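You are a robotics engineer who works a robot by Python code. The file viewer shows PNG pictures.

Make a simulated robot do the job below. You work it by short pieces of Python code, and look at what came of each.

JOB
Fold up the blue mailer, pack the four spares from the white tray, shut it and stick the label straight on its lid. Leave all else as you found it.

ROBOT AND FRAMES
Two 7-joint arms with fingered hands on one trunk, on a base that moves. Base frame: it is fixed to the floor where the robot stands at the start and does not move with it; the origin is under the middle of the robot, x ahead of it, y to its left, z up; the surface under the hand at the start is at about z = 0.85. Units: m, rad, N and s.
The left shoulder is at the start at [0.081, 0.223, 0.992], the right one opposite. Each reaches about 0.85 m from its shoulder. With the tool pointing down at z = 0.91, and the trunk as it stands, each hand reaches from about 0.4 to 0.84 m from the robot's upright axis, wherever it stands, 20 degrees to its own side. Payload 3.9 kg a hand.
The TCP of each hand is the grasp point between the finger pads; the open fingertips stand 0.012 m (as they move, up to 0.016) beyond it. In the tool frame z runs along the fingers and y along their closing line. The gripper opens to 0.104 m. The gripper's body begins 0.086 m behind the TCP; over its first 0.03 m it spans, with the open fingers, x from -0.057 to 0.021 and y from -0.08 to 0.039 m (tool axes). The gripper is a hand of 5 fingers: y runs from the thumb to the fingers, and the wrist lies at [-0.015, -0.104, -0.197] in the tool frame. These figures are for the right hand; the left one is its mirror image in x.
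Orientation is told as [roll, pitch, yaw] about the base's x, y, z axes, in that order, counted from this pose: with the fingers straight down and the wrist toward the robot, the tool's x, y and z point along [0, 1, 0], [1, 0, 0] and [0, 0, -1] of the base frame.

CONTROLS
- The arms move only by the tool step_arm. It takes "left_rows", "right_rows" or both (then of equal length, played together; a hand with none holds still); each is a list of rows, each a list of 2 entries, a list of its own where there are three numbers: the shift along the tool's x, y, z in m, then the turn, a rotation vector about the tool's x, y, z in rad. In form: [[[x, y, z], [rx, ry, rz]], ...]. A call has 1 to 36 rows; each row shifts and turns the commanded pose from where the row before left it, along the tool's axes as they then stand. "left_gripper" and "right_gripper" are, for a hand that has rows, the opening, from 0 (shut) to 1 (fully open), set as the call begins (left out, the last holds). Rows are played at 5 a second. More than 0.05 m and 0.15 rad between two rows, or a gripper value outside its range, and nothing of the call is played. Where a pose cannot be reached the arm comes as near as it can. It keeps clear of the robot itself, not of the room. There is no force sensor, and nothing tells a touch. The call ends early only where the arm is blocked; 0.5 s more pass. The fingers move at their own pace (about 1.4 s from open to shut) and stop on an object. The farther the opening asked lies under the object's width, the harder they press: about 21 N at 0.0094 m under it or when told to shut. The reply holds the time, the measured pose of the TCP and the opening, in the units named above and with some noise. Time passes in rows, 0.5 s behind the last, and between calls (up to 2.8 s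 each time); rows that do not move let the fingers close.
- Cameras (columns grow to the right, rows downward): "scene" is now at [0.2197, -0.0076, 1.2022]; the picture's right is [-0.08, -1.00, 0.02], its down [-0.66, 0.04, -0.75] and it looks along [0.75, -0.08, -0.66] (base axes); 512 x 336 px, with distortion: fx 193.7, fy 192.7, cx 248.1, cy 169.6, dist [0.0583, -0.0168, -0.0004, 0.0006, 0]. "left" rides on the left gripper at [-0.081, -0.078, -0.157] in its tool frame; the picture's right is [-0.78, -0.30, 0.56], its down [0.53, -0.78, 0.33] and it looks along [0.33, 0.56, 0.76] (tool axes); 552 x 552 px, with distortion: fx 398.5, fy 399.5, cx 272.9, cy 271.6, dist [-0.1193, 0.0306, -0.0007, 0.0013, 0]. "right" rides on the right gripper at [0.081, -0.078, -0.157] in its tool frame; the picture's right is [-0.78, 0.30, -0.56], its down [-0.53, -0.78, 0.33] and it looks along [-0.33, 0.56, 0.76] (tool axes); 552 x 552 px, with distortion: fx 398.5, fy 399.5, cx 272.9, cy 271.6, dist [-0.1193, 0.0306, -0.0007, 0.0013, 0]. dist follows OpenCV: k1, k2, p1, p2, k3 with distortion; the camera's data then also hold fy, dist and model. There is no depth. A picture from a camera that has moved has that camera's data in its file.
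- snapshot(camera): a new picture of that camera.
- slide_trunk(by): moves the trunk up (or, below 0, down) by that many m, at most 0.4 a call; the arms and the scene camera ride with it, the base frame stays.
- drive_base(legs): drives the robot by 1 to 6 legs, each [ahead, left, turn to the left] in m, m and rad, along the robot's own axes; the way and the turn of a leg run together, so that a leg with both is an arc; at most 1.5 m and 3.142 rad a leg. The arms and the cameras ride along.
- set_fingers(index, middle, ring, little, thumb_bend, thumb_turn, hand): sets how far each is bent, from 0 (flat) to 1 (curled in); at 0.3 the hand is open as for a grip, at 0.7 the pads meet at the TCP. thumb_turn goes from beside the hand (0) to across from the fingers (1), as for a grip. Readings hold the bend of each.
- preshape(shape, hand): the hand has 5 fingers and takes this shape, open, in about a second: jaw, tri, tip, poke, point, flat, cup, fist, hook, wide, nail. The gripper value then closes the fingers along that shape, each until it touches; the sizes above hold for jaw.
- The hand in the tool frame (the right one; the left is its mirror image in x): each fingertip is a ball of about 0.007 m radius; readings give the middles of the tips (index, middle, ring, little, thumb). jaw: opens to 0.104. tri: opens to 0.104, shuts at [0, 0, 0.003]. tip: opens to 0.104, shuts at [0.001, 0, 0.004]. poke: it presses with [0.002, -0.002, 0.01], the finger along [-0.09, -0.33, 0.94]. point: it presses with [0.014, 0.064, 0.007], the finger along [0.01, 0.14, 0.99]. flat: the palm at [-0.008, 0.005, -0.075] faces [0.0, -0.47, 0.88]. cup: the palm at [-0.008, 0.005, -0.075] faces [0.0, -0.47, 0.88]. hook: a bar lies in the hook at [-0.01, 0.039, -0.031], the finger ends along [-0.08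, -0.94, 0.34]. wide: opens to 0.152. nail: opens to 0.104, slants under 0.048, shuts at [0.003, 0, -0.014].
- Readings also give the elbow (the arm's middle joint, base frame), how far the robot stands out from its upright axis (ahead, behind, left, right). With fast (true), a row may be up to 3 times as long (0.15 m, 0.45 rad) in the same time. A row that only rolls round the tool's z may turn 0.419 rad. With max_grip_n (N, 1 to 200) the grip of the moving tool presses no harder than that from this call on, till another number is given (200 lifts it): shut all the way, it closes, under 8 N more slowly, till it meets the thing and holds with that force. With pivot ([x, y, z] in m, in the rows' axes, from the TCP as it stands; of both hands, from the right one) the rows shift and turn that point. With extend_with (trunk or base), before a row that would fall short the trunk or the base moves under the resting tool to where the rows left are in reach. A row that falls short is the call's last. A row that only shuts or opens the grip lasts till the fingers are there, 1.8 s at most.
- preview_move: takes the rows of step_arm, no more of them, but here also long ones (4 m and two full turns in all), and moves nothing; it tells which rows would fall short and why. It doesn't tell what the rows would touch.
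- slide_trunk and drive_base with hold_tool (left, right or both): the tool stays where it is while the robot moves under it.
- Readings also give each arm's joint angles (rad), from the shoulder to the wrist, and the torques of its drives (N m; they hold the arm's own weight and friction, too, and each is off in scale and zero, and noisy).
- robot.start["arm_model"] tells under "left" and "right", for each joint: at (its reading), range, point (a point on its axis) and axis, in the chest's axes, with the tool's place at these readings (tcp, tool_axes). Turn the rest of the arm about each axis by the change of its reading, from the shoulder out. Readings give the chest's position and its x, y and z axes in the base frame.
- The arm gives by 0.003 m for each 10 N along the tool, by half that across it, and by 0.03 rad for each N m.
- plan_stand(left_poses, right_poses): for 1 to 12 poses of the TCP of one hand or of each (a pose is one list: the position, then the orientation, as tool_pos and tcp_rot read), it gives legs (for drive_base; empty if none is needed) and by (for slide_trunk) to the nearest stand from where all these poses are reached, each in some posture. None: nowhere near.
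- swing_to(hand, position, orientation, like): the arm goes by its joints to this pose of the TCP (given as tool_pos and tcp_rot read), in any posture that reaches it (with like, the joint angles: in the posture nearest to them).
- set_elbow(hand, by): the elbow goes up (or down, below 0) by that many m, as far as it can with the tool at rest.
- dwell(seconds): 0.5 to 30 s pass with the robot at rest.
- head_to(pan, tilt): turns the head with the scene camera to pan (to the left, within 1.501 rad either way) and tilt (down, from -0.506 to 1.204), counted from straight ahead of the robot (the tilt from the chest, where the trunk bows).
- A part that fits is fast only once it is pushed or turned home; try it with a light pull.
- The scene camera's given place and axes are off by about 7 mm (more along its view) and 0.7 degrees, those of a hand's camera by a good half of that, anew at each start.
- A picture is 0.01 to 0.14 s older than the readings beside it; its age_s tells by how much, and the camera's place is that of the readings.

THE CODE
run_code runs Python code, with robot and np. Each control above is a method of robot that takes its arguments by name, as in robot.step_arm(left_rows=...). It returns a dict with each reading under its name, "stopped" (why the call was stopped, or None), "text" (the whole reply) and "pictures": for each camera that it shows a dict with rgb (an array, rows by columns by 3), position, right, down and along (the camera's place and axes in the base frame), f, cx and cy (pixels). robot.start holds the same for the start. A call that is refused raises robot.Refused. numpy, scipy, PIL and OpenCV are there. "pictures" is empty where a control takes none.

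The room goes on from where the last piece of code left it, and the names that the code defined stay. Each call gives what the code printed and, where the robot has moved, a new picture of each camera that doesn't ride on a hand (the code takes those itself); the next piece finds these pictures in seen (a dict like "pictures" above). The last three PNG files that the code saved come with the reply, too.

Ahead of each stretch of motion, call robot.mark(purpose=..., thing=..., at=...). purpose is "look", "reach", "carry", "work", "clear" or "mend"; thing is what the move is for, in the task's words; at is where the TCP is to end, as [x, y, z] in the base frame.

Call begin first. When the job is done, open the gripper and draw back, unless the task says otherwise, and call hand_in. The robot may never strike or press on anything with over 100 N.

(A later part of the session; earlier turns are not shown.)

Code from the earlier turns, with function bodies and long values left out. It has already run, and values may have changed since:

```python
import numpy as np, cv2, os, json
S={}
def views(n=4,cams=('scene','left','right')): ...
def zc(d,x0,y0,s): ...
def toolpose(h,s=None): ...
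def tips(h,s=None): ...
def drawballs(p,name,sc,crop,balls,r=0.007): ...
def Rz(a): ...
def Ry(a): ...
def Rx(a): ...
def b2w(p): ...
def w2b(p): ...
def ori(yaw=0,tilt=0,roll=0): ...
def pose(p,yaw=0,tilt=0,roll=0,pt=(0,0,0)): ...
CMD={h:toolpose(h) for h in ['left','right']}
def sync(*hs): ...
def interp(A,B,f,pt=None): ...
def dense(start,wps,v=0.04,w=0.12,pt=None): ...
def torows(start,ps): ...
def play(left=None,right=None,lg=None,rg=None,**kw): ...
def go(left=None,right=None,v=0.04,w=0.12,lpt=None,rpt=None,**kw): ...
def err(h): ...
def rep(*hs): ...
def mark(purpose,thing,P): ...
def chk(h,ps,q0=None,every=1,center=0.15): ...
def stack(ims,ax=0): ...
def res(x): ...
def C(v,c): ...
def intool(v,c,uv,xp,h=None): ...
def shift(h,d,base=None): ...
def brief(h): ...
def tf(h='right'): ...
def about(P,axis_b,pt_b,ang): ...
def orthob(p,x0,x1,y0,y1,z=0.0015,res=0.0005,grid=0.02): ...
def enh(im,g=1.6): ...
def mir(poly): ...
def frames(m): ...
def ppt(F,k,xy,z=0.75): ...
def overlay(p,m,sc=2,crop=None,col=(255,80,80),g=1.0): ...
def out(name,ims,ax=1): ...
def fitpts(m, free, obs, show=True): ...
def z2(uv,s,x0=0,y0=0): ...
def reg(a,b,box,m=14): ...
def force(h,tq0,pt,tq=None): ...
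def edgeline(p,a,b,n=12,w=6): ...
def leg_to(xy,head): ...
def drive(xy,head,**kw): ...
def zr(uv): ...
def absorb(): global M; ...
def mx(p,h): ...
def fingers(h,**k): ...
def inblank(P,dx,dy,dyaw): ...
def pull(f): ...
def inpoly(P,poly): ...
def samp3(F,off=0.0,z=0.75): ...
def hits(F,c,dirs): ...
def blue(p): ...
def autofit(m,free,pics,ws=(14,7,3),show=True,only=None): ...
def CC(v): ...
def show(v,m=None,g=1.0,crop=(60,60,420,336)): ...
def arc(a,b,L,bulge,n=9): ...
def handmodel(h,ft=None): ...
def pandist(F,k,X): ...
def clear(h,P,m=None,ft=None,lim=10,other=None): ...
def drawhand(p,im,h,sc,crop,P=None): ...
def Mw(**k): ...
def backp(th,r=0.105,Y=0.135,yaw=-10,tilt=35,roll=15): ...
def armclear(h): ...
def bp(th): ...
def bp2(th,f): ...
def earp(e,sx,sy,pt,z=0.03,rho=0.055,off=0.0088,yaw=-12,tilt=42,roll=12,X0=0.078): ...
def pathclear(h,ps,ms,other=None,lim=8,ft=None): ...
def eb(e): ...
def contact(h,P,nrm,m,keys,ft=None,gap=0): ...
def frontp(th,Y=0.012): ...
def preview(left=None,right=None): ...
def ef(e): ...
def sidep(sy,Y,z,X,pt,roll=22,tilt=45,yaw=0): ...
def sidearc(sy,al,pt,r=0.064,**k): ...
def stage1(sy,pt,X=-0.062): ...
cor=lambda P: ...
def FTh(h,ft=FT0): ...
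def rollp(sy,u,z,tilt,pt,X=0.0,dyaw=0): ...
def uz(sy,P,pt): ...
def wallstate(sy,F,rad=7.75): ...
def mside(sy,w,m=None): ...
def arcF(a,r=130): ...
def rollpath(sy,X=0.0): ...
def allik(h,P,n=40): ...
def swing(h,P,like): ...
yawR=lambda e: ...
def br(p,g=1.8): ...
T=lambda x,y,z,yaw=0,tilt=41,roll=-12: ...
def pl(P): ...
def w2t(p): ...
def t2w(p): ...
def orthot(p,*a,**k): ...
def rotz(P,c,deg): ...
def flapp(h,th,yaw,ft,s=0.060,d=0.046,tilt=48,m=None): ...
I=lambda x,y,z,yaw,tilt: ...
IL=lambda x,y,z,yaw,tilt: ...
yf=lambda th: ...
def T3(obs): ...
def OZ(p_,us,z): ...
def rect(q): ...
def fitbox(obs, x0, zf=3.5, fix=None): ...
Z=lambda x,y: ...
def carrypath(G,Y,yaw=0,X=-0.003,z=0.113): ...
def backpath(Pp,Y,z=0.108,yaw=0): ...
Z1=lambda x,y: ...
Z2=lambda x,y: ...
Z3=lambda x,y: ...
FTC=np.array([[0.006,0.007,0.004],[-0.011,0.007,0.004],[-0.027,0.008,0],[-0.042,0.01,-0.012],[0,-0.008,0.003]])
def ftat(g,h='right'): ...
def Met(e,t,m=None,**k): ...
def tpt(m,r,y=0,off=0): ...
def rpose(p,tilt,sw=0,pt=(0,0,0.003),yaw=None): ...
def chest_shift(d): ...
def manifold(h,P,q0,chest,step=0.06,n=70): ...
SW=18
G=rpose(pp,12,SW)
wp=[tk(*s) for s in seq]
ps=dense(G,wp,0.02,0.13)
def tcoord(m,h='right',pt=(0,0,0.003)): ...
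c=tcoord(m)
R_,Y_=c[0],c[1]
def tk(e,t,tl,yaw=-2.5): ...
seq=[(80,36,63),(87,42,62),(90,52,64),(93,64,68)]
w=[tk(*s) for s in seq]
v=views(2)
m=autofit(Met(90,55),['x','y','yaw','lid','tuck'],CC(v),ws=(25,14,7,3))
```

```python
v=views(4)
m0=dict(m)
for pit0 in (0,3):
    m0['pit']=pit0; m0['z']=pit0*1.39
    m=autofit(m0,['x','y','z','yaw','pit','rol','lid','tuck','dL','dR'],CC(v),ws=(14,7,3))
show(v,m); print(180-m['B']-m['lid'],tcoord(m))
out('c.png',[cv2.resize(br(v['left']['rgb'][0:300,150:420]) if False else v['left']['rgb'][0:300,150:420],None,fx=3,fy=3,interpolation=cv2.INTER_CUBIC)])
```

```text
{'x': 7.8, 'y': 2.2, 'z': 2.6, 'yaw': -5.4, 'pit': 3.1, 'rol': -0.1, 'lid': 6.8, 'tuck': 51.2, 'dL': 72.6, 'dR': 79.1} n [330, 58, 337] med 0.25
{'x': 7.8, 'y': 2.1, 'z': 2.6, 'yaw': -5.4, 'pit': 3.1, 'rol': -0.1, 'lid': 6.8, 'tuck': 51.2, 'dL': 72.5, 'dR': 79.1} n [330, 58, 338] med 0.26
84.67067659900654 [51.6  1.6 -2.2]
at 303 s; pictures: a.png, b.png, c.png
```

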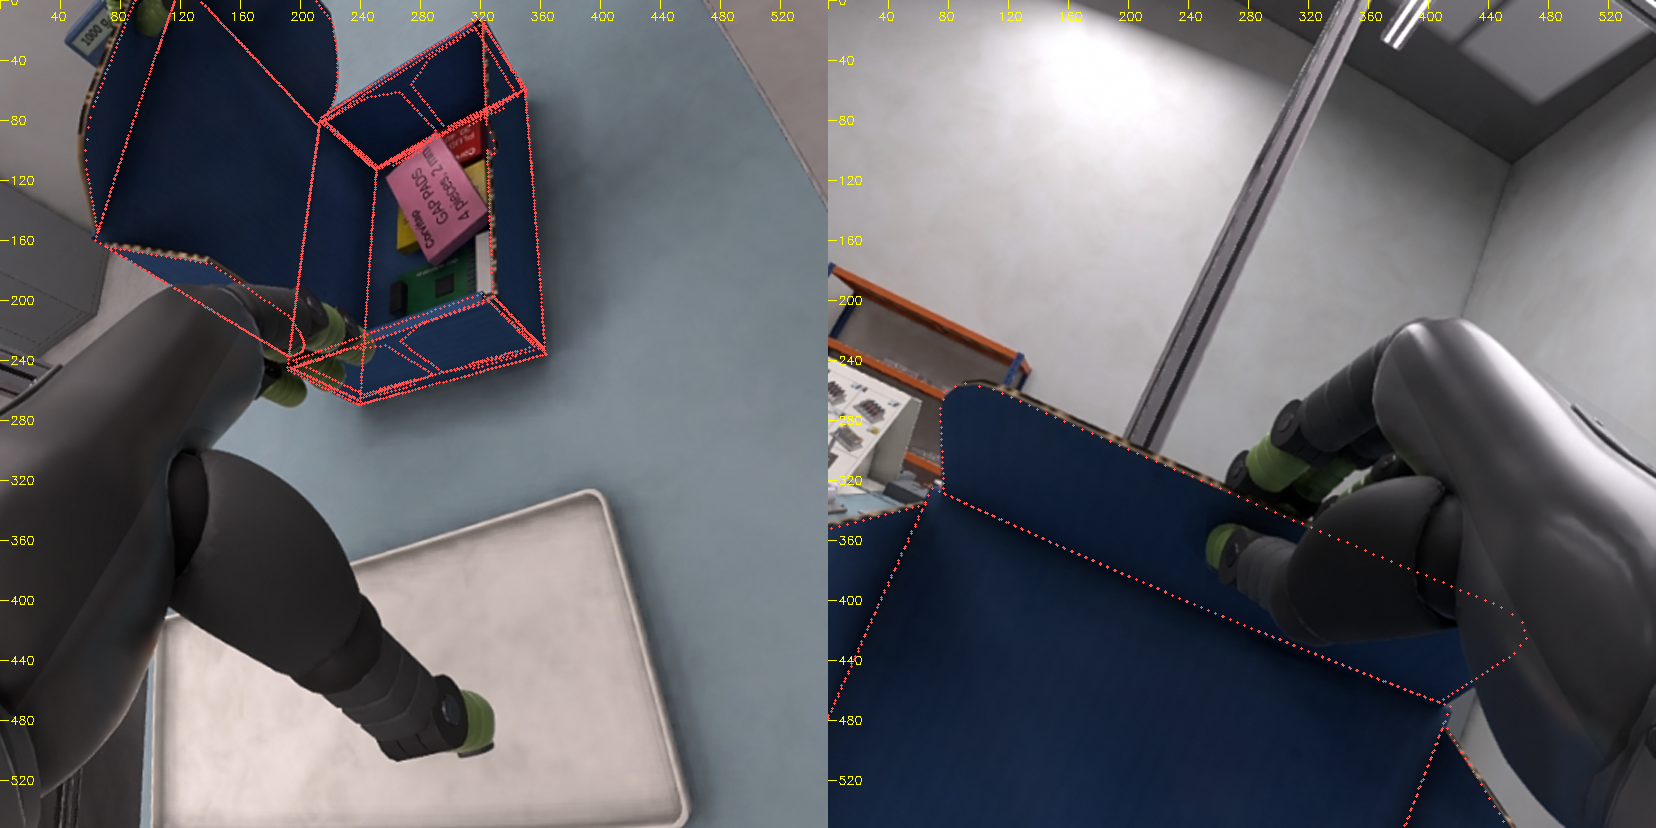

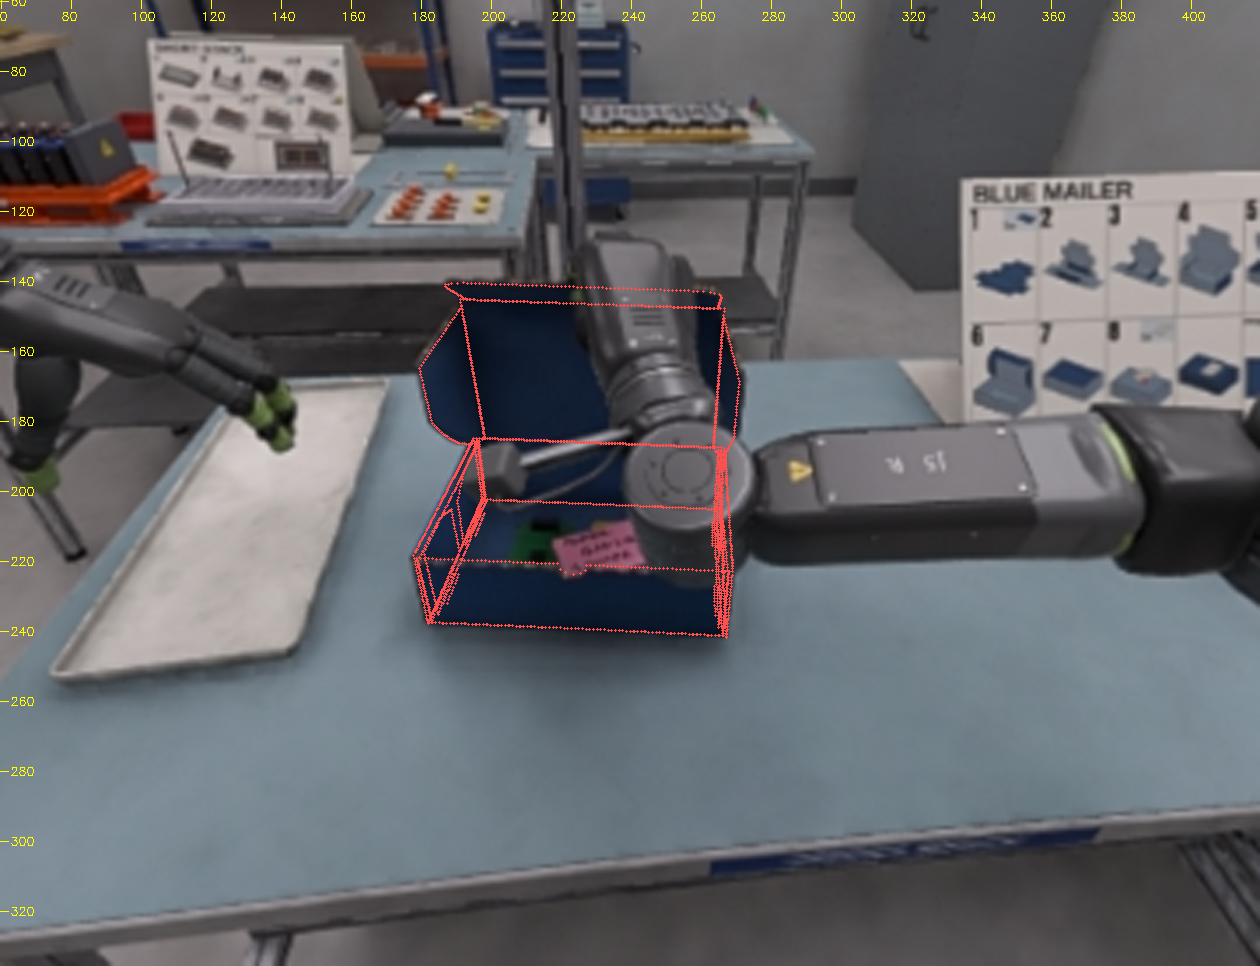

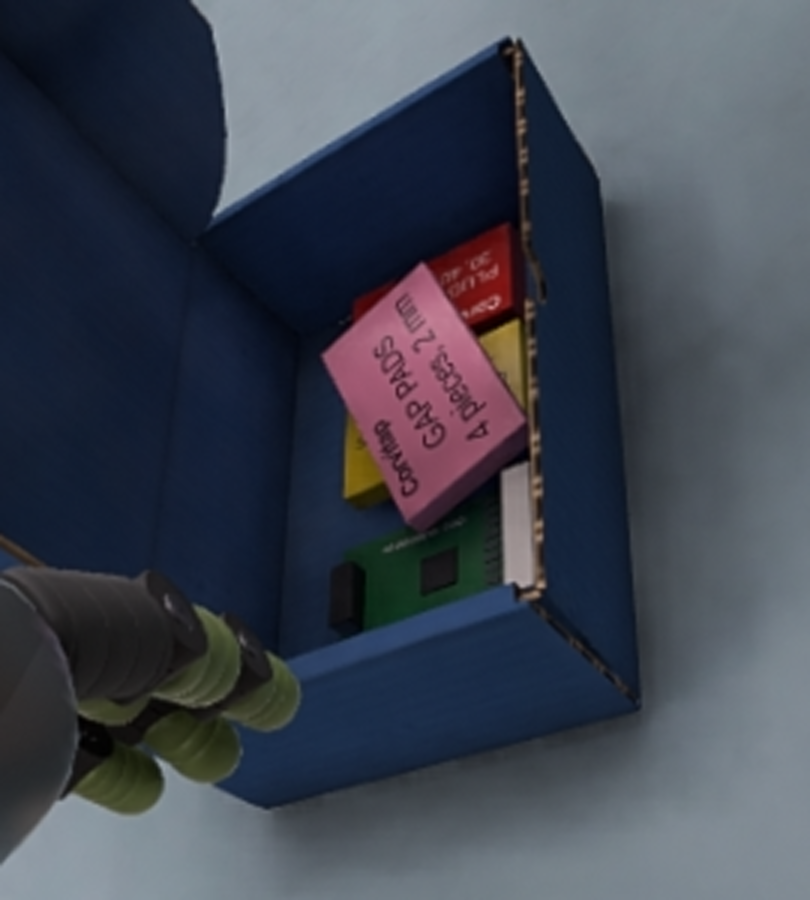

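```python
mt=dict(m)
M=Mw(x=7.7,y=2.2,yaw=-5.4,z=0,pit=0,rol=0)
sp=ppt(frames(M),'sL',[-45,202.4],0)[0]; print(sp, ppt(frames(mt),'sL',[-45,202.4],0)[0])
FL_=np.array([mx(p,'left') for p in FTC])
PH=pose(sp+[0,0,0.009],-90+M['yaw'],0)
H1=shift('left',[0,0,0.022],PH)
wp=[pose([-0.05,0.2,0.15],-86),H1]
ps=dense(CMD['left'],wp,0.03,0.1)
print(len(ps),pathclear('left',ps,mt,lim=25,ft=ftat(0.4,'left'),other=CMD['right'])); chk('left',ps,every=3)
for s in [(90,60,66),(93,80,72),(95,100,78)]: print(clear('left',PH,Met(s[0],s[1]),ft=FL_,lim=25,other=tk(*s,yaw=-4)))
```

```text
[-0.02576965  0.12630053  0.0773    ] [-0.02141985  0.12598314  0.08203808]
6 {'palm:dL': (14, 5), 'little:dL': (19, 4), 'indextip:sL': (24, 5), 'indextip:iL': (24, 5), 'thumbtip:oL': (25, 5), 'thumbtip:sL': (25, 5), 'middletip:sL': (25, 5), 'middletip:iL': (25, 5), 'other': (89, 5, 'other palm-thumb')}
0 [ 1.72  0.9  -1.26  1.34  2.03 -1.51 -0.87] e 0.0000 m 0.50 elbow [-0.34  0.44  0.27] wrist [-0.06  0.35  0.37]
3 [ 1.61  0.71 -1.2   1.29  1.98 -1.53 -0.98] e 0.0000 m 0.48 elbow [-0.29  0.4   0.24] wrist [-0.03  0.28  0.33]
5 [ 1.57  0.56 -1.2   1.19  1.94 -1.53 -1.07] e 0.0000 m 0.48 elbow [-0.26  0.36  0.23] wrist [-0.    0.23  0.31]
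{'thumbtip:oL': 0, 'thumbtip:sL': 0, 'middletip:sL': 0, 'indextip:sL': 0, 'middletip:iL': 0, 'indextip:iL': 0, 'ringtip:sL': 4, 'ringtip:iL': 4, 'thumbtip:eFL': 5, 'middletip:eFL': 5, 'indextip:eFL': 5, 'middletip:oL': 5, 'indextip:oL': 5, 'thumbtip:iL': 5, 'ringtip:oL': 8, 'palm:dL': 10, 'thumb:oL': 10, 'thumb:sL': 10, 'index:sL': 11, 'middle:sL': 11, 'index:iL': 11, 'middle:iL': 11, 'ringtip:eFL': 13, 'thumb:iL': 14, 'thumb:eFL': 15, 'index:oL': 15, 'ring:sL': 15, 'ring:iL': 15, 'index:eFL': 16, 'middle:eFL': 16, 'middle:oL': 16, 'littletip:sL': 16, 'littletip:iL': 16, 'littletip:oL': 18, 'ring:oL': 19, 'ring:eFL': 23, 'little:dL': 23, 'other palm-thumb': 100}
{'thumbtip:oL': 0, 'thumbtip:sL': 0, 'middletip:sL': 0, 'indextip:sL': 0, 'middletip:iL': 0, 'indextip:iL': 0, 'ringtip:sL': 4, 'ringtip:iL': 4, 'thumbtip:eFL': 5, 'middletip:eFL': 5, 'indextip:eFL': 5, 'middletip:oL': 5, 'indextip:oL': 5, 'thumbtip:iL': 5, 'ringtip:oL': 8, 'thumb:oL': 10, 'thumb:sL': 10, 'index:sL': 11, 'middle:sL': 11, 'index:iL': 11, 'middle:iL': 11, 'ringtip:eFL': 13, 'thumb:iL': 14, 'thumb:eFL': 15, 'palm:dL': 15, 'index:oL': 15, 'ring:sL': 15, 'ring:iL': 15, 'index:eFL': 16, 'middle:eFL': 16, 'middle:oL': 16, 'littletip:sL': 16, 'littletip:iL': 16, 'littletip:oL': 18, 'ring:oL': 19, 'ring:eFL': 23, 'other palm-thumb': 91}
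{'thumbtip:oL': 0, 'thumbtip:sL': 0, 'middletip:sL': 0, 'indextip:sL': 0, 'middletip:iL': 0, 'indextip:iL': 0, 'ringtip:sL': 4, 'ringtip:iL': 4, 'thumbtip:eFL': 5, 'middletip:eFL': 5, 'indextip:eFL': 5, 'middletip:oL': 5, 'indextip:oL': 5, 'thumbtip:iL': 5, 'ringtip:oL': 8, 'thumb:oL': 10, 'thumb:sL': 10, 'index:sL': 11, 'middle:sL': 11, 'index:iL': 11, 'middle:iL': 11, 'ringtip:eFL': 13, 'thumb:iL': 14, 'thumb:eFL': 15, 'index:oL': 15, 'ring:sL': 15, 'ring:iL': 15, 'index:eFL': 16, 'middle:eFL': 16, 'middle:oL': 16, 'littletip:sL': 16, 'littletip:iL': 16, 'littletip:oL': 18, 'palm:dL': 19, 'ring:oL': 19, 'ring:eFL': 23, 'other palm-thumb': 83}
at 303 s; pictures: none, as the robot has not moved
```

```python
sp=ppt(frames(M),'sL',[-54,202.4],0)[0]
PH=pose(sp+[0,0,0.009],-90+M['yaw'],0)
H1=shift('left',[0.003,0,0.02],PH)
wp=[pose([-0.055,0.21,0.16],-84),pose([-0.04,0.15,0.125],-93),H1]
ps=dense(CMD['left'],wp,0.025,0.1)
print(len(ps),pathclear('left',ps,mt,lim=25,ft=ftat(0.3,'left'),other=CMD['right']))
mark('reach','left wall of the mailer, to hold it down',PH)
play(left=ps,lg=0.0)
rep('left')
v=views(3)
m=autofit(mt,['x','y','z','yaw','pit','rol','lid','tuck'],CC(v),ws=(14,7,3)); show(v,m)
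print(ppt(frames(m),'sL',[-54,202.4],0)[0])
```

```text
8 {'middletip:sL': (19, 7), 'indextip:sL': (19, 7), 'middletip:iL': (19, 7), 'indextip:iL': (19, 7), 'palm:dL': (19, 7), 'indextip:F': (20, 7), 'thumbtip:oL': (20, 7), 'thumbtip:sL': (20, 7), 'little:dL': (23, 6), 'middletip:oL': (23, 6), 'indextip:oL': (23, 6), 'indextip:eFL': (23, 7), 'ringtip:sL': (23, 7), 'ringtip:iL': (23, 7), 'middletip:eFL': (24, 7), 'thumbtip:eFL': (25, 7), 'thumbtip:iL': (25, 7), 'other': (91, 7, 'other palm-thumb')}
left err [-0.4 -0.2  0.5] [ 0.13  0.16 -0.14] tcp [-32.1 127.  106.8] w 0.0655 bend [0.45, 0.48, 0.49, 0.42, 0.43, 0.99]
   tips [[-41.9, 88.3, 102.8], [-24.3, 90.0, 103.1], [-8.3, 89.3, 105.9], [6.3, 77.3, 118.9], [-27.9, 169.4, 103.9]]
   q [1.669, 0.613, -1.384, 1.248, 2.073, -1.433, -1.077] tq [13.06, 0.51, 8.53, 0.79, 0.71, 0.29, 0.12]
{'x': 7.2, 'y': 2.7, 'z': 0.6, 'yaw': -5.4, 'pit': 1.3, 'rol': -0.1, 'lid': 4.0, 'tuck': 55.9} n [276, 58, 300] med 0.27
[-0.03338871  0.12762938  0.07891915]
at 307 s; pictures: scene, a.png, b.png
```

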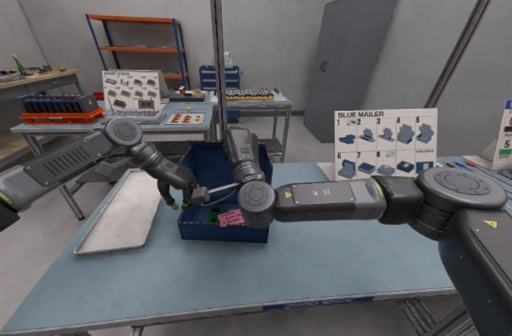

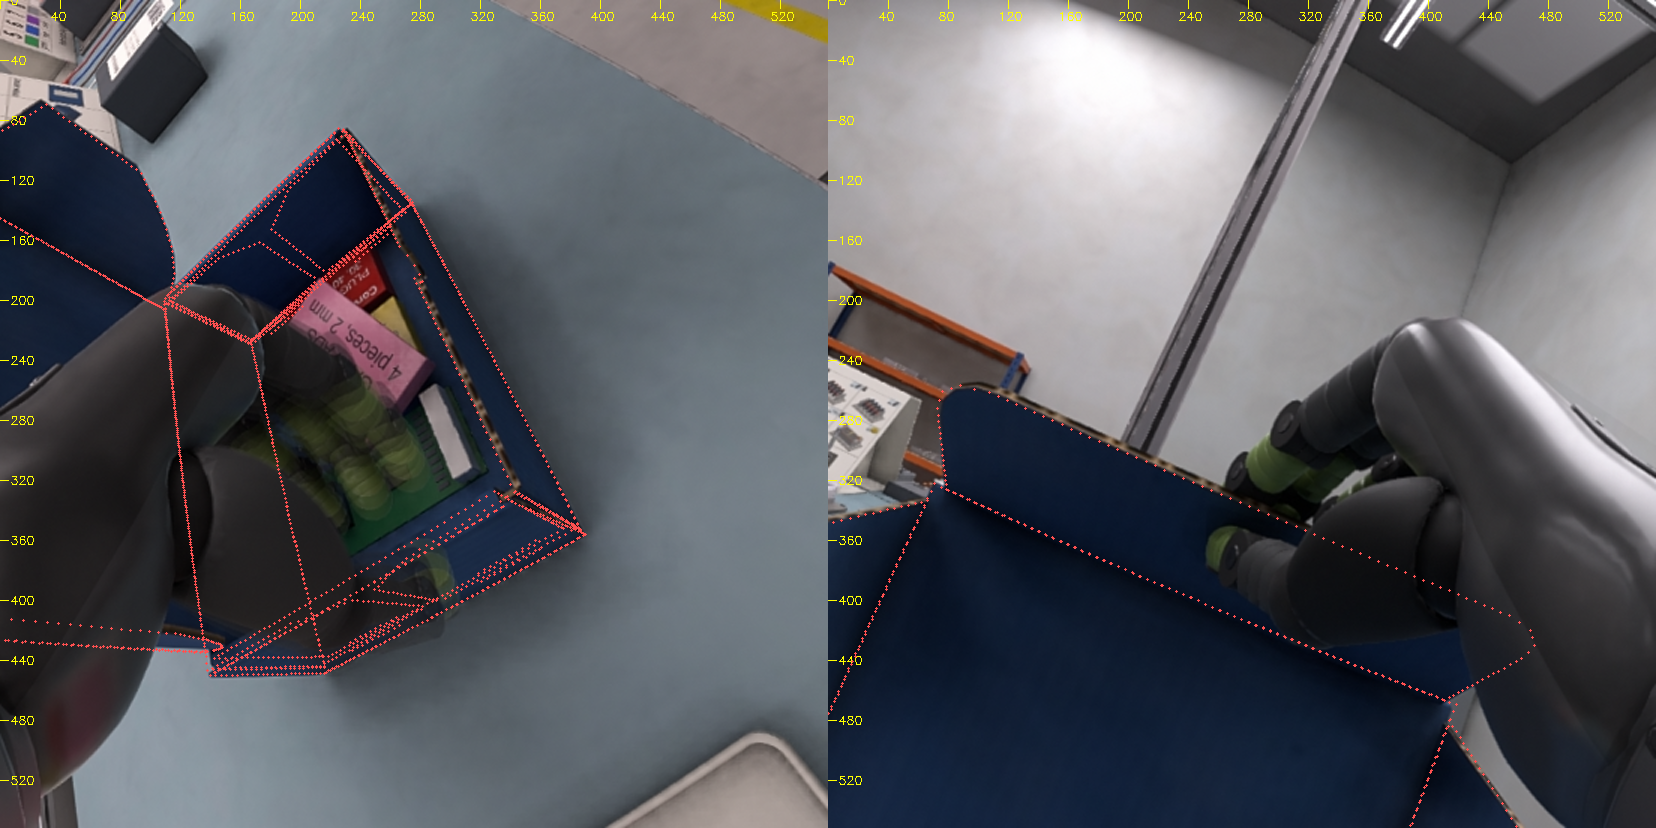

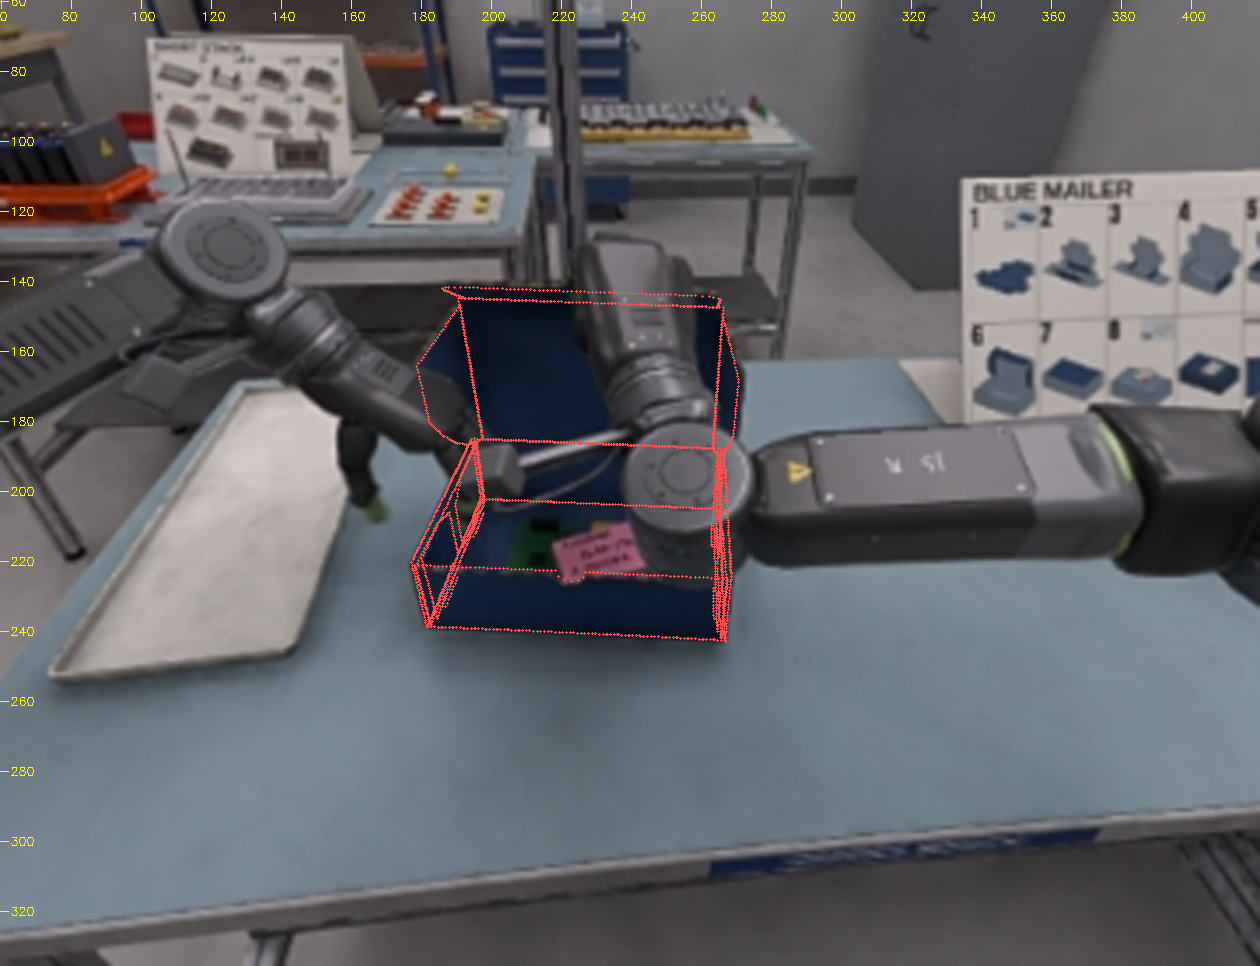

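```python
M=Mw(x=7.2,y=2.6,yaw=-5.4)
sp=ppt(frames(M),'sL',[-54,202.4],0)[0]
PH=pose(sp+[0,0,0.0075],-90+M['yaw'],0)
H2=shift('left',[0.001,0,0.009],PH)
mark('work','left wall of the mailer, held down',PH)
play(left=[H2,H2],lg=0.0,max_grip_n=200)
rep('left')
if S['left_width']<0.004:
    play(left=dense(H2,[PH],0.005))
    rep()
v=views(2)
m=autofit(m,['x','y','z','yaw','pit','rol','lid','tuck'],CC(v),ws=(14,7,3)); show(v,m)
```

```text
left err [-0.4 -2.4 -1.1] [-0.03  0.29  0.09] tcp [-34.6 125.2  92.7] w 0.0 bend [0.7, 0.72, 0.71, 0.48, 0.72, 1.0]
   tips [[-43.2, 122.7, 88.7], [-22.4, 122.2, 89.5], [-8.0, 119.5, 92.4], [4.6, 83.4, 104.7], [-33.1, 126.1, 92.4]]
   q [1.642, 0.623, -1.384, 1.267, 2.061, -1.412, -1.08] tq [13.84, 0.04, 8.18, -0.01, 0.71, 0.21, 0.06]
left err [ 1.3 -2.8  2.8] [-0.13 -0.16 -0.02] tcp [-33.9 124.8  87.6] w 0.0 bend [0.7, 0.72, 0.71, 0.5, 0.72, 1.0]
   tips [[-42.5, 122.3, 83.6], [-23.2, 122.9, 86.4], [-7.3, 119.0, 87.5], [5.4, 86.2, 99.1], [-32.4, 125.6, 87.3]]
   q [1.63, 0.625, -1.382, 1.272, 2.054, -1.4, -1.086] tq [10.63, -0.26, 4.98, 0.44, 0.17, -0.06, 0.06]
right err [-3.5  1.6  3.9] [-0.14 -0.29  0.66] tcp [ 46.2   0.9 260.9] w 0.0 bend [0.7, 0.71, 0.71, 0.71, 0.7, 1.0]
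   tips [[49.7, 7.0, 265.3], [53.2, -9.0, 261.7], [54.5, -25.5, 260.8], [47.7, -43.9, 263.5], [47.0, 2.0, 253.5]]
   q [1.731, 0.449, -1.702, 1.901, -0.309, -1.319, 1.888] tq [11.63, 1.82, 6.19, -3.27, -0.19, -0.43, -0.42]
{'x': 7.9, 'y': 4.2, 'z': -1.3, 'yaw': -5.4, 'pit': 0.7, 'rol': 0.2, 'lid': 3.0, 'tuck': 56.3} n [299, 58, 277] med 0.25
at 310 s; pictures: scene, a.png, b.png
```

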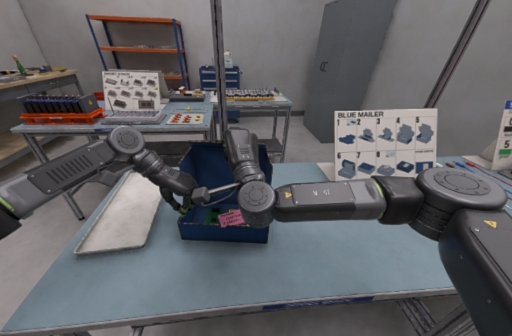

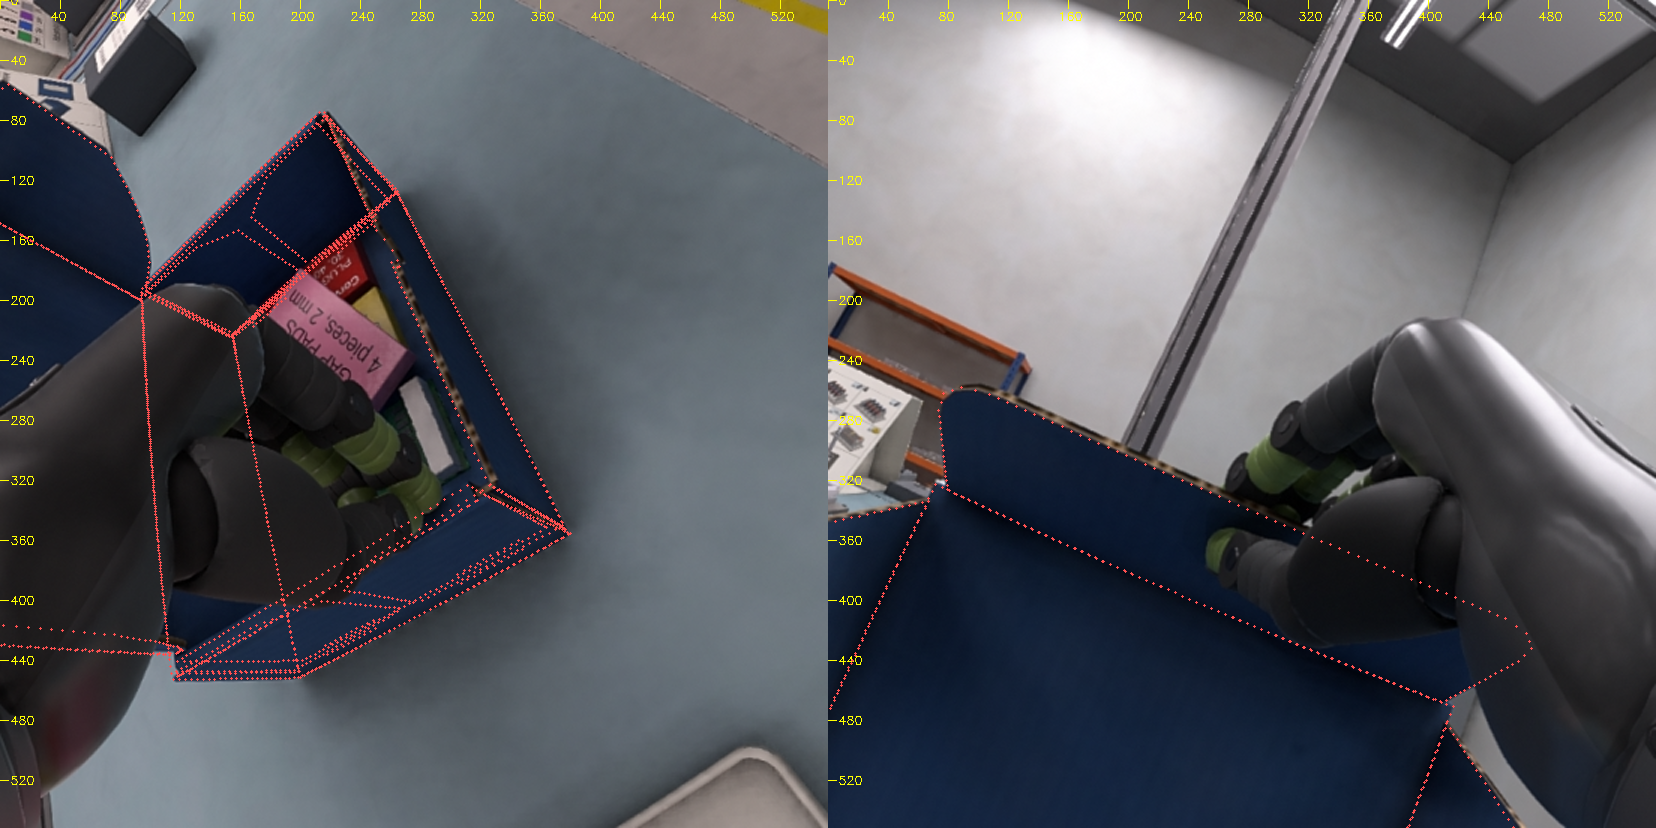

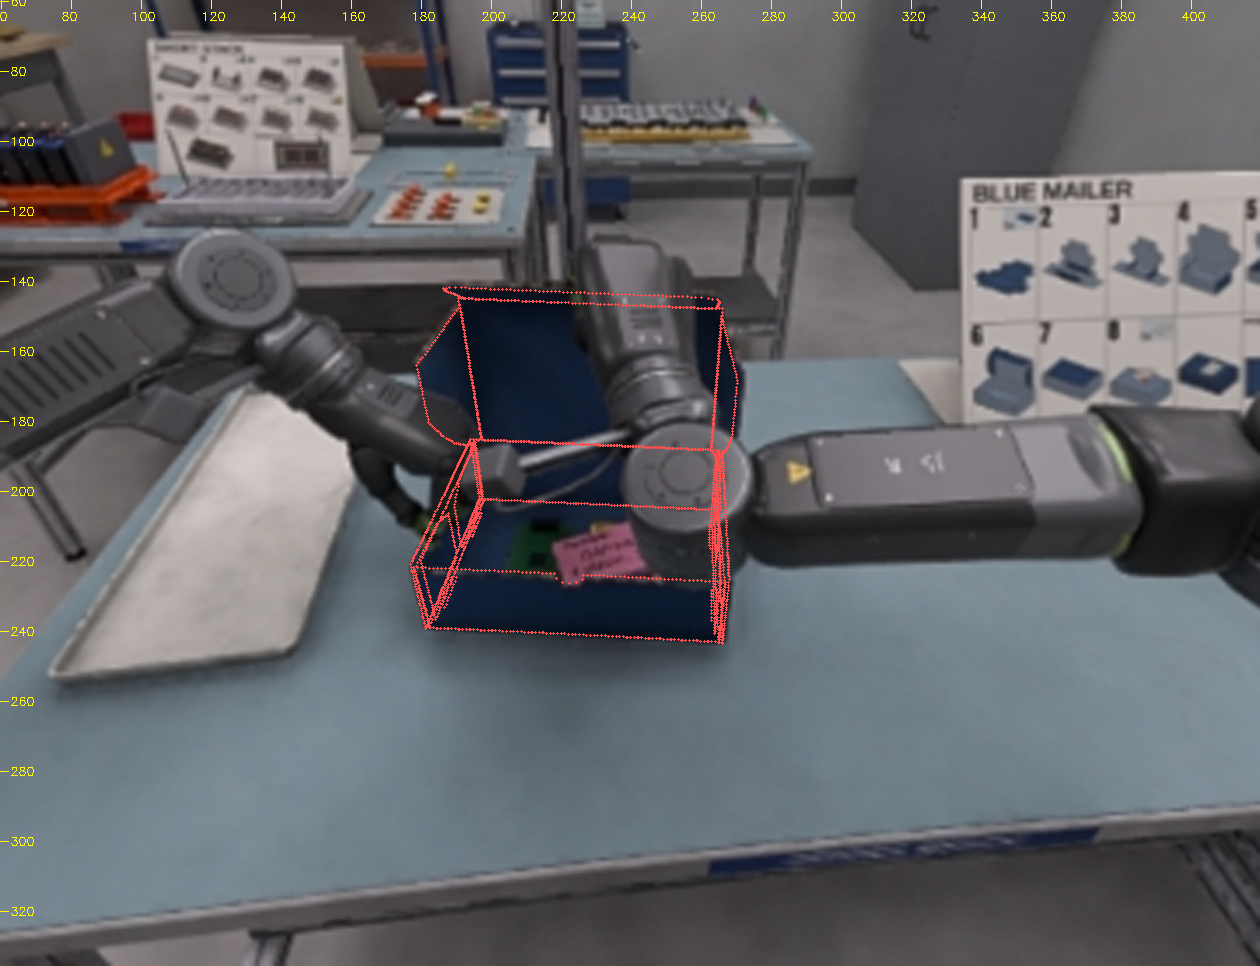

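```python
M=Mw(x=7.6,y=2.6,yaw=-5.4); print(tcoord(m)); R_,Y_=51.5,1.5
seq=[(93,75,71),(93.5,86,74),(94,96,77),(94,104,79)]
w=[tk(*s,yaw=-4) for s in seq]
print([np.round(w2b(P[0])*1000,1) for P in w],np.round(w2b(CMD['right'][0])*1000,1))
for s,P in zip(seq,w): print({k:d for k,d in clear('right',P,Met(*s[:2]),lim=25,other=CMD['left']).items() if not k.endswith(':tuck')})
chk('right',w)
mark('work','tuck flap of the lid',w[-1])
go(right=w,v=0.006,w=0.1)
rep()
v=views(2)
m=autofit(Met(92,98),['x','y','z','yaw','pit','lid','tuck'],CC(v),ws=(20,14,7,3)); show(v,m); print(180-m['B']-m['lid'],tcoord(m))
```

```text
[49.6  2.5 -4.7]
[array([ 45.4,  -0.5, 247.9]), array([ 44.6,  -0.4, 238.4]), array([ 45.5,  -0.5, 229.7]), array([ 46.2,  -0.5, 222.4])] [ 49.7  -0.7 257. ]
{'other thumb-palm': 96}
{'other thumb-palm': 91}
{'other camera-palm': 86}
{'other camera-palm': 84}
0 [ 1.48  0.43 -1.49  1.87 -0.49 -1.29  1.72] e 0.0000 m 0.64 elbow [-0.21 -0.36  0.2 ] wrist [-0.17 -0.06  0.21]
1 [ 1.32  0.41 -1.36  1.86 -0.64 -1.21  1.64] e 0.0000 m 0.66 elbow [-0.22 -0.36  0.15] wrist [-0.16 -0.06  0.19]
2 [ 1.19  0.39 -1.26  1.83 -0.79 -1.13  1.61] e 0.0000 m 0.68 elbow [-0.24 -0.35  0.11] wrist [-0.16 -0.06  0.17]
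3 [ 1.1   0.36 -1.19  1.81 -0.89 -1.06  1.6 ] e 0.0000 m 0.71 elbow [-0.25 -0.34  0.09] wrist [-0.16 -0.06  0.15]
left err [ 1.4 -2.6  2.7] [-0.12 -0.05 -0.02] tcp [-33.9 124.9  87.5] w 0.0 bend [0.7, 0.72, 0.71, 0.57, 0.73, 1.0]
   tips [[-42.4, 122.4, 83.5], [-23.2, 123.1, 86.3], [-7.3, 119.2, 87.3], [6.4, 94.4, 99.2], [-32.4, 125.8, 87.2]]
   q [1.625, 0.623, -1.384, 1.269, 2.054, -1.398, -1.089] tq [10.99, 1.36, 4.98, 0.55, -0.04, 0.04, 0.04]
right err [-3.2  3.1  5.5] [-0.07 -0.87  0.53] tcp [ 43.    2.5 227.9] w 0.0 bend [0.71, 0.7, 0.7, 0.72, 0.7, 1.0]
   tips [[44.3, 10.5, 231.0], [50.6, -8.3, 231.6], [51.5, -23.2, 230.5], [42.3, -42.7, 230.0], [44.4, 1.4, 218.7]]
   q [1.614, 0.403, -1.81, 1.822, -0.658, -1.422, 1.986] tq [10.75, 2.31, 4.71, -2.45, 0.26, -0.87, -0.32]
{'x': 8.0, 'y': 4.2, 'z': -1.2, 'yaw': -5.5, 'pit': 0.3, 'lid': -0.9, 'tuck': 101.2} n [296, 42, 329] med 0.3
92.43454018433889 [51.   2.7 -5.6]
at 312 s; pictures: scene, a.png, b.png
```

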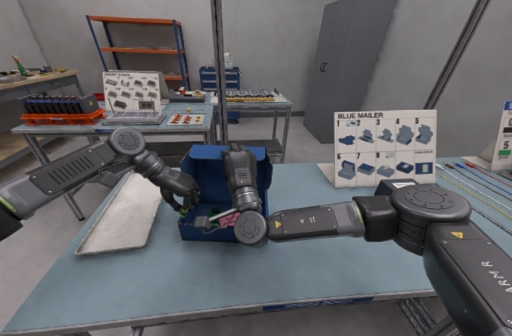

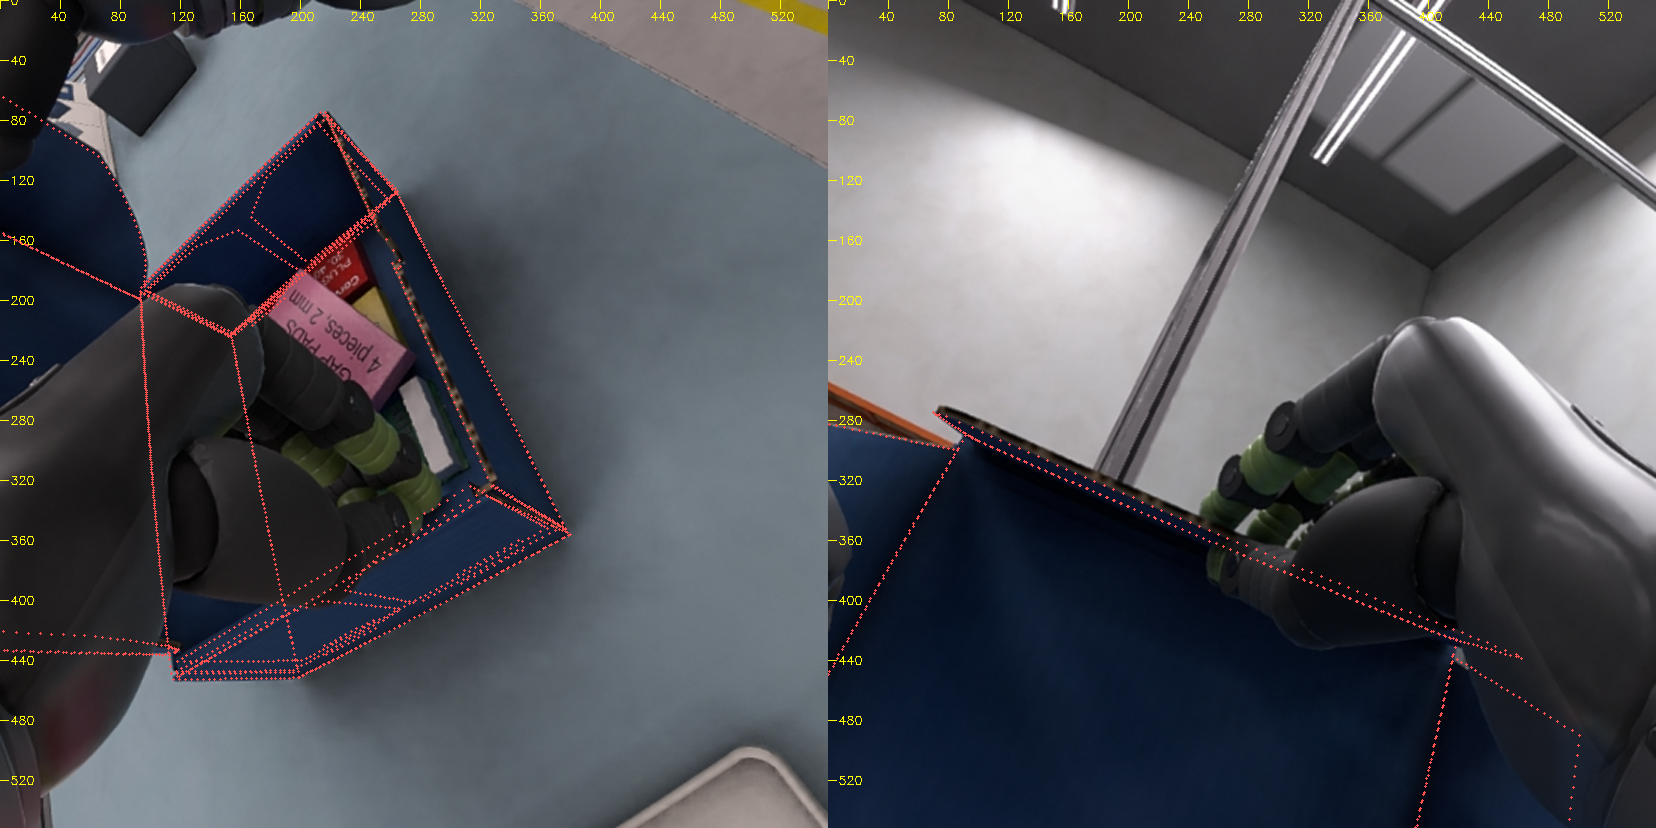

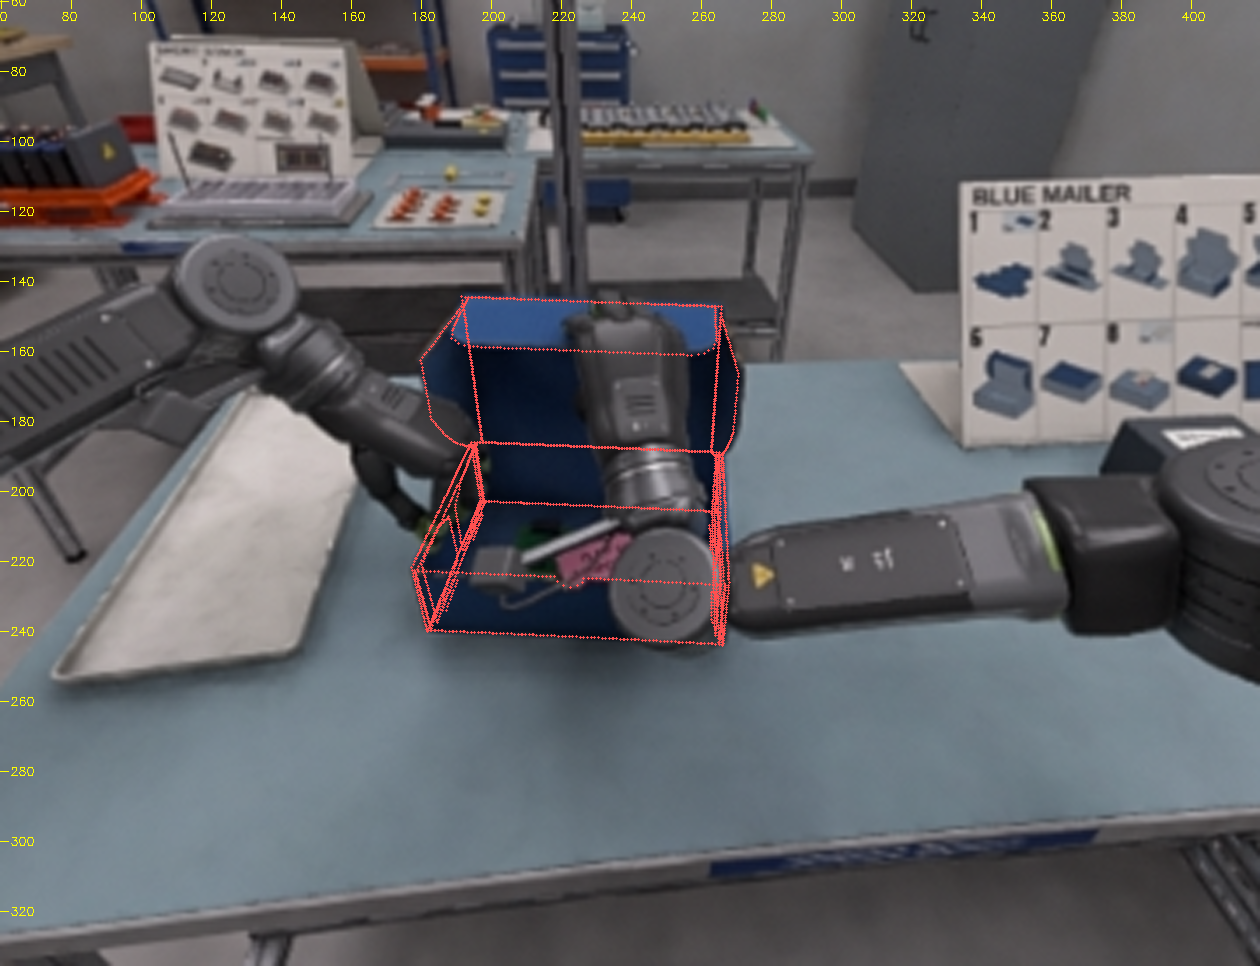

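```python
M=Mw(x=7.8,y=3.0,yaw=-5.4)
FLn=np.array(S['left_fingertips']); FRn=np.array(S['right_fingertips'])
def lidp(e,s,y=0,t=80,yaw=-75,tilt=8,gap=0,ft=None):
    mm=Met(e,t); F=frames(mm); c=ppt(F,'lid',[155.5+s,y],0)[0]; n=-F['lid'][0][:,2]; ft=FLn if ft is None else ft
    P=pose(c+n*0.006,yaw,tilt,0,pt=ft[0]); P,d=contact('left',P,n,mm,['lid'],ft); return shift('left',n*gap,P),d
rs=[(91,96,78),(89,88,77),(87,82,76),(86,80,75),(85,79,75),(82,78,75),(78,78,75),(74,78,75),(71,78,75),(68,78,75),(66,78,76),(64,78,76),(62,78,76),(60,78,76)]
rp=[tk(*s,yaw=-4.5) for s in rs]; ms=[Met(*s[:2]) for s in rs]
L0=CMD['left']
HL=pose([0.07,0.175,0.175],-78,6)
lp=[L0,L0,shift('left',[0,0,0.015],L0),shift('left',[-0.003,0.015,0.04],L0),shift('left',[-0.005,0.055,0.055],L0)]
lp+=dense(lp[-1],[pose([-0.015,0.215,0.155],-88,2),pose([0.04,0.215,0.17],-82,4),HL],0.025)
print(len(lp),len(rp)); n=max(len(lp),len(rp)); lp+=[lp[-1]]*(n-len(lp))
print(pathclear('left',lp[2:],ms[2:],lim=25,other={i:P for i,P in enumerate(rp[2:])}))
print({k:d for k,d in pathclear('right',rp,ms,lim=30).items() if not k.endswith(':tuck')})
q=chk('left',lp,every=4); chk('right',rp,every=4)
for e,s in [(60,72),(50,60),(45,55),(35,48),(21,46)]:
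    P,d=lidp(e,s); print(e,np.round(w2b(P[0])*1000,1),d,clear('left',P,Met(e,90),lim=12)); chk('left',[P],q)
```

```text
13 14
{'indextip:sL': (12, 0), 'indextip:iL': (12, 0), 'palm:dL': (13, 0), 'indextip:oL': (13, 0), 'thumbtip:oL': (14, 0), 'thumbtip:sL': (14, 0), 'middletip:sL': (15, 0), 'thumbtip:iL': (15, 0), 'middletip:iL': (15, 0), 'indextip:eFL': (16, 0), 'middletip:oL': (16, 0), 'ringtip:sL': (16, 0), 'ringtip:iL': (16, 0), 'ringtip:oL': (17, 0), 'thumbtip:eFL': (18, 0), 'middletip:eFL': (19, 0), 'palm:tuck': (20, 1), 'indextip:F': (21, 0), 'ringtip:eFL': (21, 0), 'little:dL': (21, 1), 'thumb:oL': (22, 0), 'index:sL': (22, 0), 'thumb:sL': (22, 0), 'index:iL': (22, 0), 'index:oL': (24, 0), 'middle:sL': (24, 0), 'thumb:iL': (24, 0), 'middle:iL': (24, 0), 'other': (82, 0, 'other palm-thumb')}
{}
0 [ 1.56  0.6  -1.28  1.25  1.98 -1.45 -1.08] e 0.0000 m 0.55 elbow [-0.27  0.37  0.23] wrist [-0.01  0.23  0.28]
4 [ 1.62  0.67 -1.2   1.2   2.01 -1.62 -1.11] e 0.0000 m 0.39 elbow [-0.29  0.39  0.25] wrist [-0.02  0.29  0.34]
8 [ 1.68  0.56 -1.14  0.82  1.95 -1.65 -1.16] e 0.0000 m 0.36 elbow [-0.26  0.36  0.27] wrist [0.02 0.33 0.36]
12 [ 1.72  0.33 -1.02  0.48  1.8  -1.62 -1.19] e 0.0000 m 0.38 elbow [-0.23  0.29  0.28] wrist [0.06 0.3  0.36]
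13 [ 1.72  0.33 -1.    0.48  1.78 -1.63 -1.19] e 0.0000 m 0.38 elbow [-0.23  0.29  0.28] wrist [0.06 0.3  0.36]
0 [ 1.37  0.42 -1.51  1.84 -0.74 -1.29  1.77] e 0.0000 m 0.68 elbow [-0.22 -0.36  0.17] wrist [-0.17 -0.06  0.16]
4 [ 1.04  0.32 -1.09  1.92 -0.77 -1.1   1.4 ] e 0.0000 m 0.60 elbow [-0.25 -0.33  0.08] wrist [-0.19 -0.06  0.18]
8 [ 0.85  0.26 -1.    2.01 -0.88 -1.06  1.27] e 0.0000 m 0.50 elbow [-0.29 -0.31  0.03] wrist [-0.22 -0.05  0.16]
12 [ 0.73  0.24 -0.98  2.05 -0.99 -1.01  1.26] e 0.0000 m 0.47 elbow [-0.32 -0.31  0.  ] wrist [-0.24 -0.05  0.14]
13 [ 0.71  0.23 -0.98  2.05 -1.   -1.    1.26] e 0.0000 m 0.46 elbow [-0.32 -0.31 -0.  ] wrist [-0.25 -0.05  0.14]
60 [ 65.9   4.  146. ] -4.163336342344337e-17 {'indextip:lid': 0, 'thumb:lid': 5, 'thumbtip:lid': 6, 'index:lid': 6}
0 [ 1.59  0.19 -1.02  0.8   1.7  -1.34 -0.82] e 0.0000 m 0.59 elbow [-0.22  0.25  0.24] wrist [0.05 0.13 0.33]
50 [ 62.7   4.3 130.5] -4.163336342344337e-17 {'indextip:lid': 0, 'thumbtip:lid': 6, 'index:lid': 7, 'thumb:lid': 7}
0 [ 1.56  0.21 -1.03  0.84  1.69 -1.32 -0.81] e 0.0000 m 0.61 elbow [-0.22  0.25  0.23] wrist [0.04 0.13 0.31]
45 [ 62.    4.4 123.9] -4.163336342344337e-17 {'indextip:lid': 0, 'thumbtip:lid': 6, 'thumb:lid': 7, 'index:lid': 8}
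0 [ 1.55  0.21 -1.03  0.85  1.69 -1.31 -0.81] e 0.0000 m 0.61 elbow [-0.22  0.26  0.22] wrist [0.04 0.13 0.3 ]
35 [ 60.7   4.5 113.3] -4.163336342344337e-17 {'indextip:lid': 0, 'thumbtip:lid': 5, 'thumb:lid': 8, 'index:lid': 9, 'middletip:lid': 12}
0 [ 1.52  0.22 -1.03  0.87  1.68 -1.3  -0.81] e 0.0000 m 0.62 elbow [-0.22  0.26  0.22] wrist [0.04 0.13 0.29]
21 [ 55.6   5.  103. ] -4.163336342344337e-17 {'indextip:lid': 0, 'thumbtip:lid': 4, 'middletip:lid': 8, 'thumb:lid': 8, 'index:lid': 10}
0 [ 1.5   0.24 -1.03  0.92  1.68 -1.28 -0.79] e 0.0000 m 0.64 elbow [-0.23  0.27  0.21] wrist [0.04 0.14 0.28]
at 312 s; pictures: none, as the robot has not moved
```

```python
HL=pose([0.05,0.185,0.178],-76,7)
lp=[L0,L0,shift('left',[0,0,0.015],L0),shift('left',[-0.003,0.015,0.04],L0),shift('left',[-0.005,0.055,0.055],L0)]
lp+=dense(lp[-1],[pose([-0.02,0.208,0.155],-88,2),pose([0.02,0.208,0.17],-81,5),HL],0.018)
print(len(lp)); lp+=[lp[-1]]*(len(rp)-len(lp))
print(pathclear('left',lp[4:len(rp)],ms[4:],lim=30))
mark('work','lid of the mailer',rp[-1])
play(left=lp,right=rp)
rep()
v=views(3)
m=autofit(Met(60,78),['x','y','yaw','lid','tuck','dL','dR'],CC(v),ws=(20,14,7,3)); show(v,m); print(180-m['B']-m['lid'],tcoord(m))
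```

```text
13
{'little:dL': (20, 1)}
left err [-1.1 -2.   0.4] [ 0.08 -0.04  0.07] tcp [ 48.9 183.  178.4] w 0.0 bend [0.7, 0.72, 0.71, 0.69, 0.73, 1.0]
   tips [[41.7, 177.4, 174.8], [60.9, 183.3, 174.9], [75.8, 186.5, 178.6], [92.4, 184.2, 192.0], [50.0, 184.3, 178.0]]
   q [1.756, 0.541, -1.304, 0.826, 2.082, -1.466, -1.044] tq [14.19, 0.19, 7.28, 1.04, 0.81, 0.31, 0.14]
right err [ 1.6 -0.1  9. ] [-0.22 -2.03 -0.11] tcp [-37.8   7.9 204.3] w 0.0 bend [0.7, 0.67, 0.68, 0.71, 0.7, 1.0]
   tips [[-33.5, 10.7, 207.7], [-28.1, -1.9, 213.0], [-27.4, -17.8, 211.8], [-38.4, -37.1, 209.0], [-37.4, 5.3, 195.2]]
   q [1.564, 0.372, -1.85, 2.063, -0.679, -1.682, 1.845] tq [3.01, 0.34, -0.28, 2.05, 2.45, 0.04, -0.2]
{'x': -0.7, 'y': 5.5, 'yaw': -1.6, 'lid': 26.1, 'tuck': 105.7, 'dL': 75.0, 'dR': 75.5} n [304, 77, 399] med 0.51
65.3784670923003 [ 48.    2.2 -23. ]
at 316 s; pictures: scene, a.png, b.png
```

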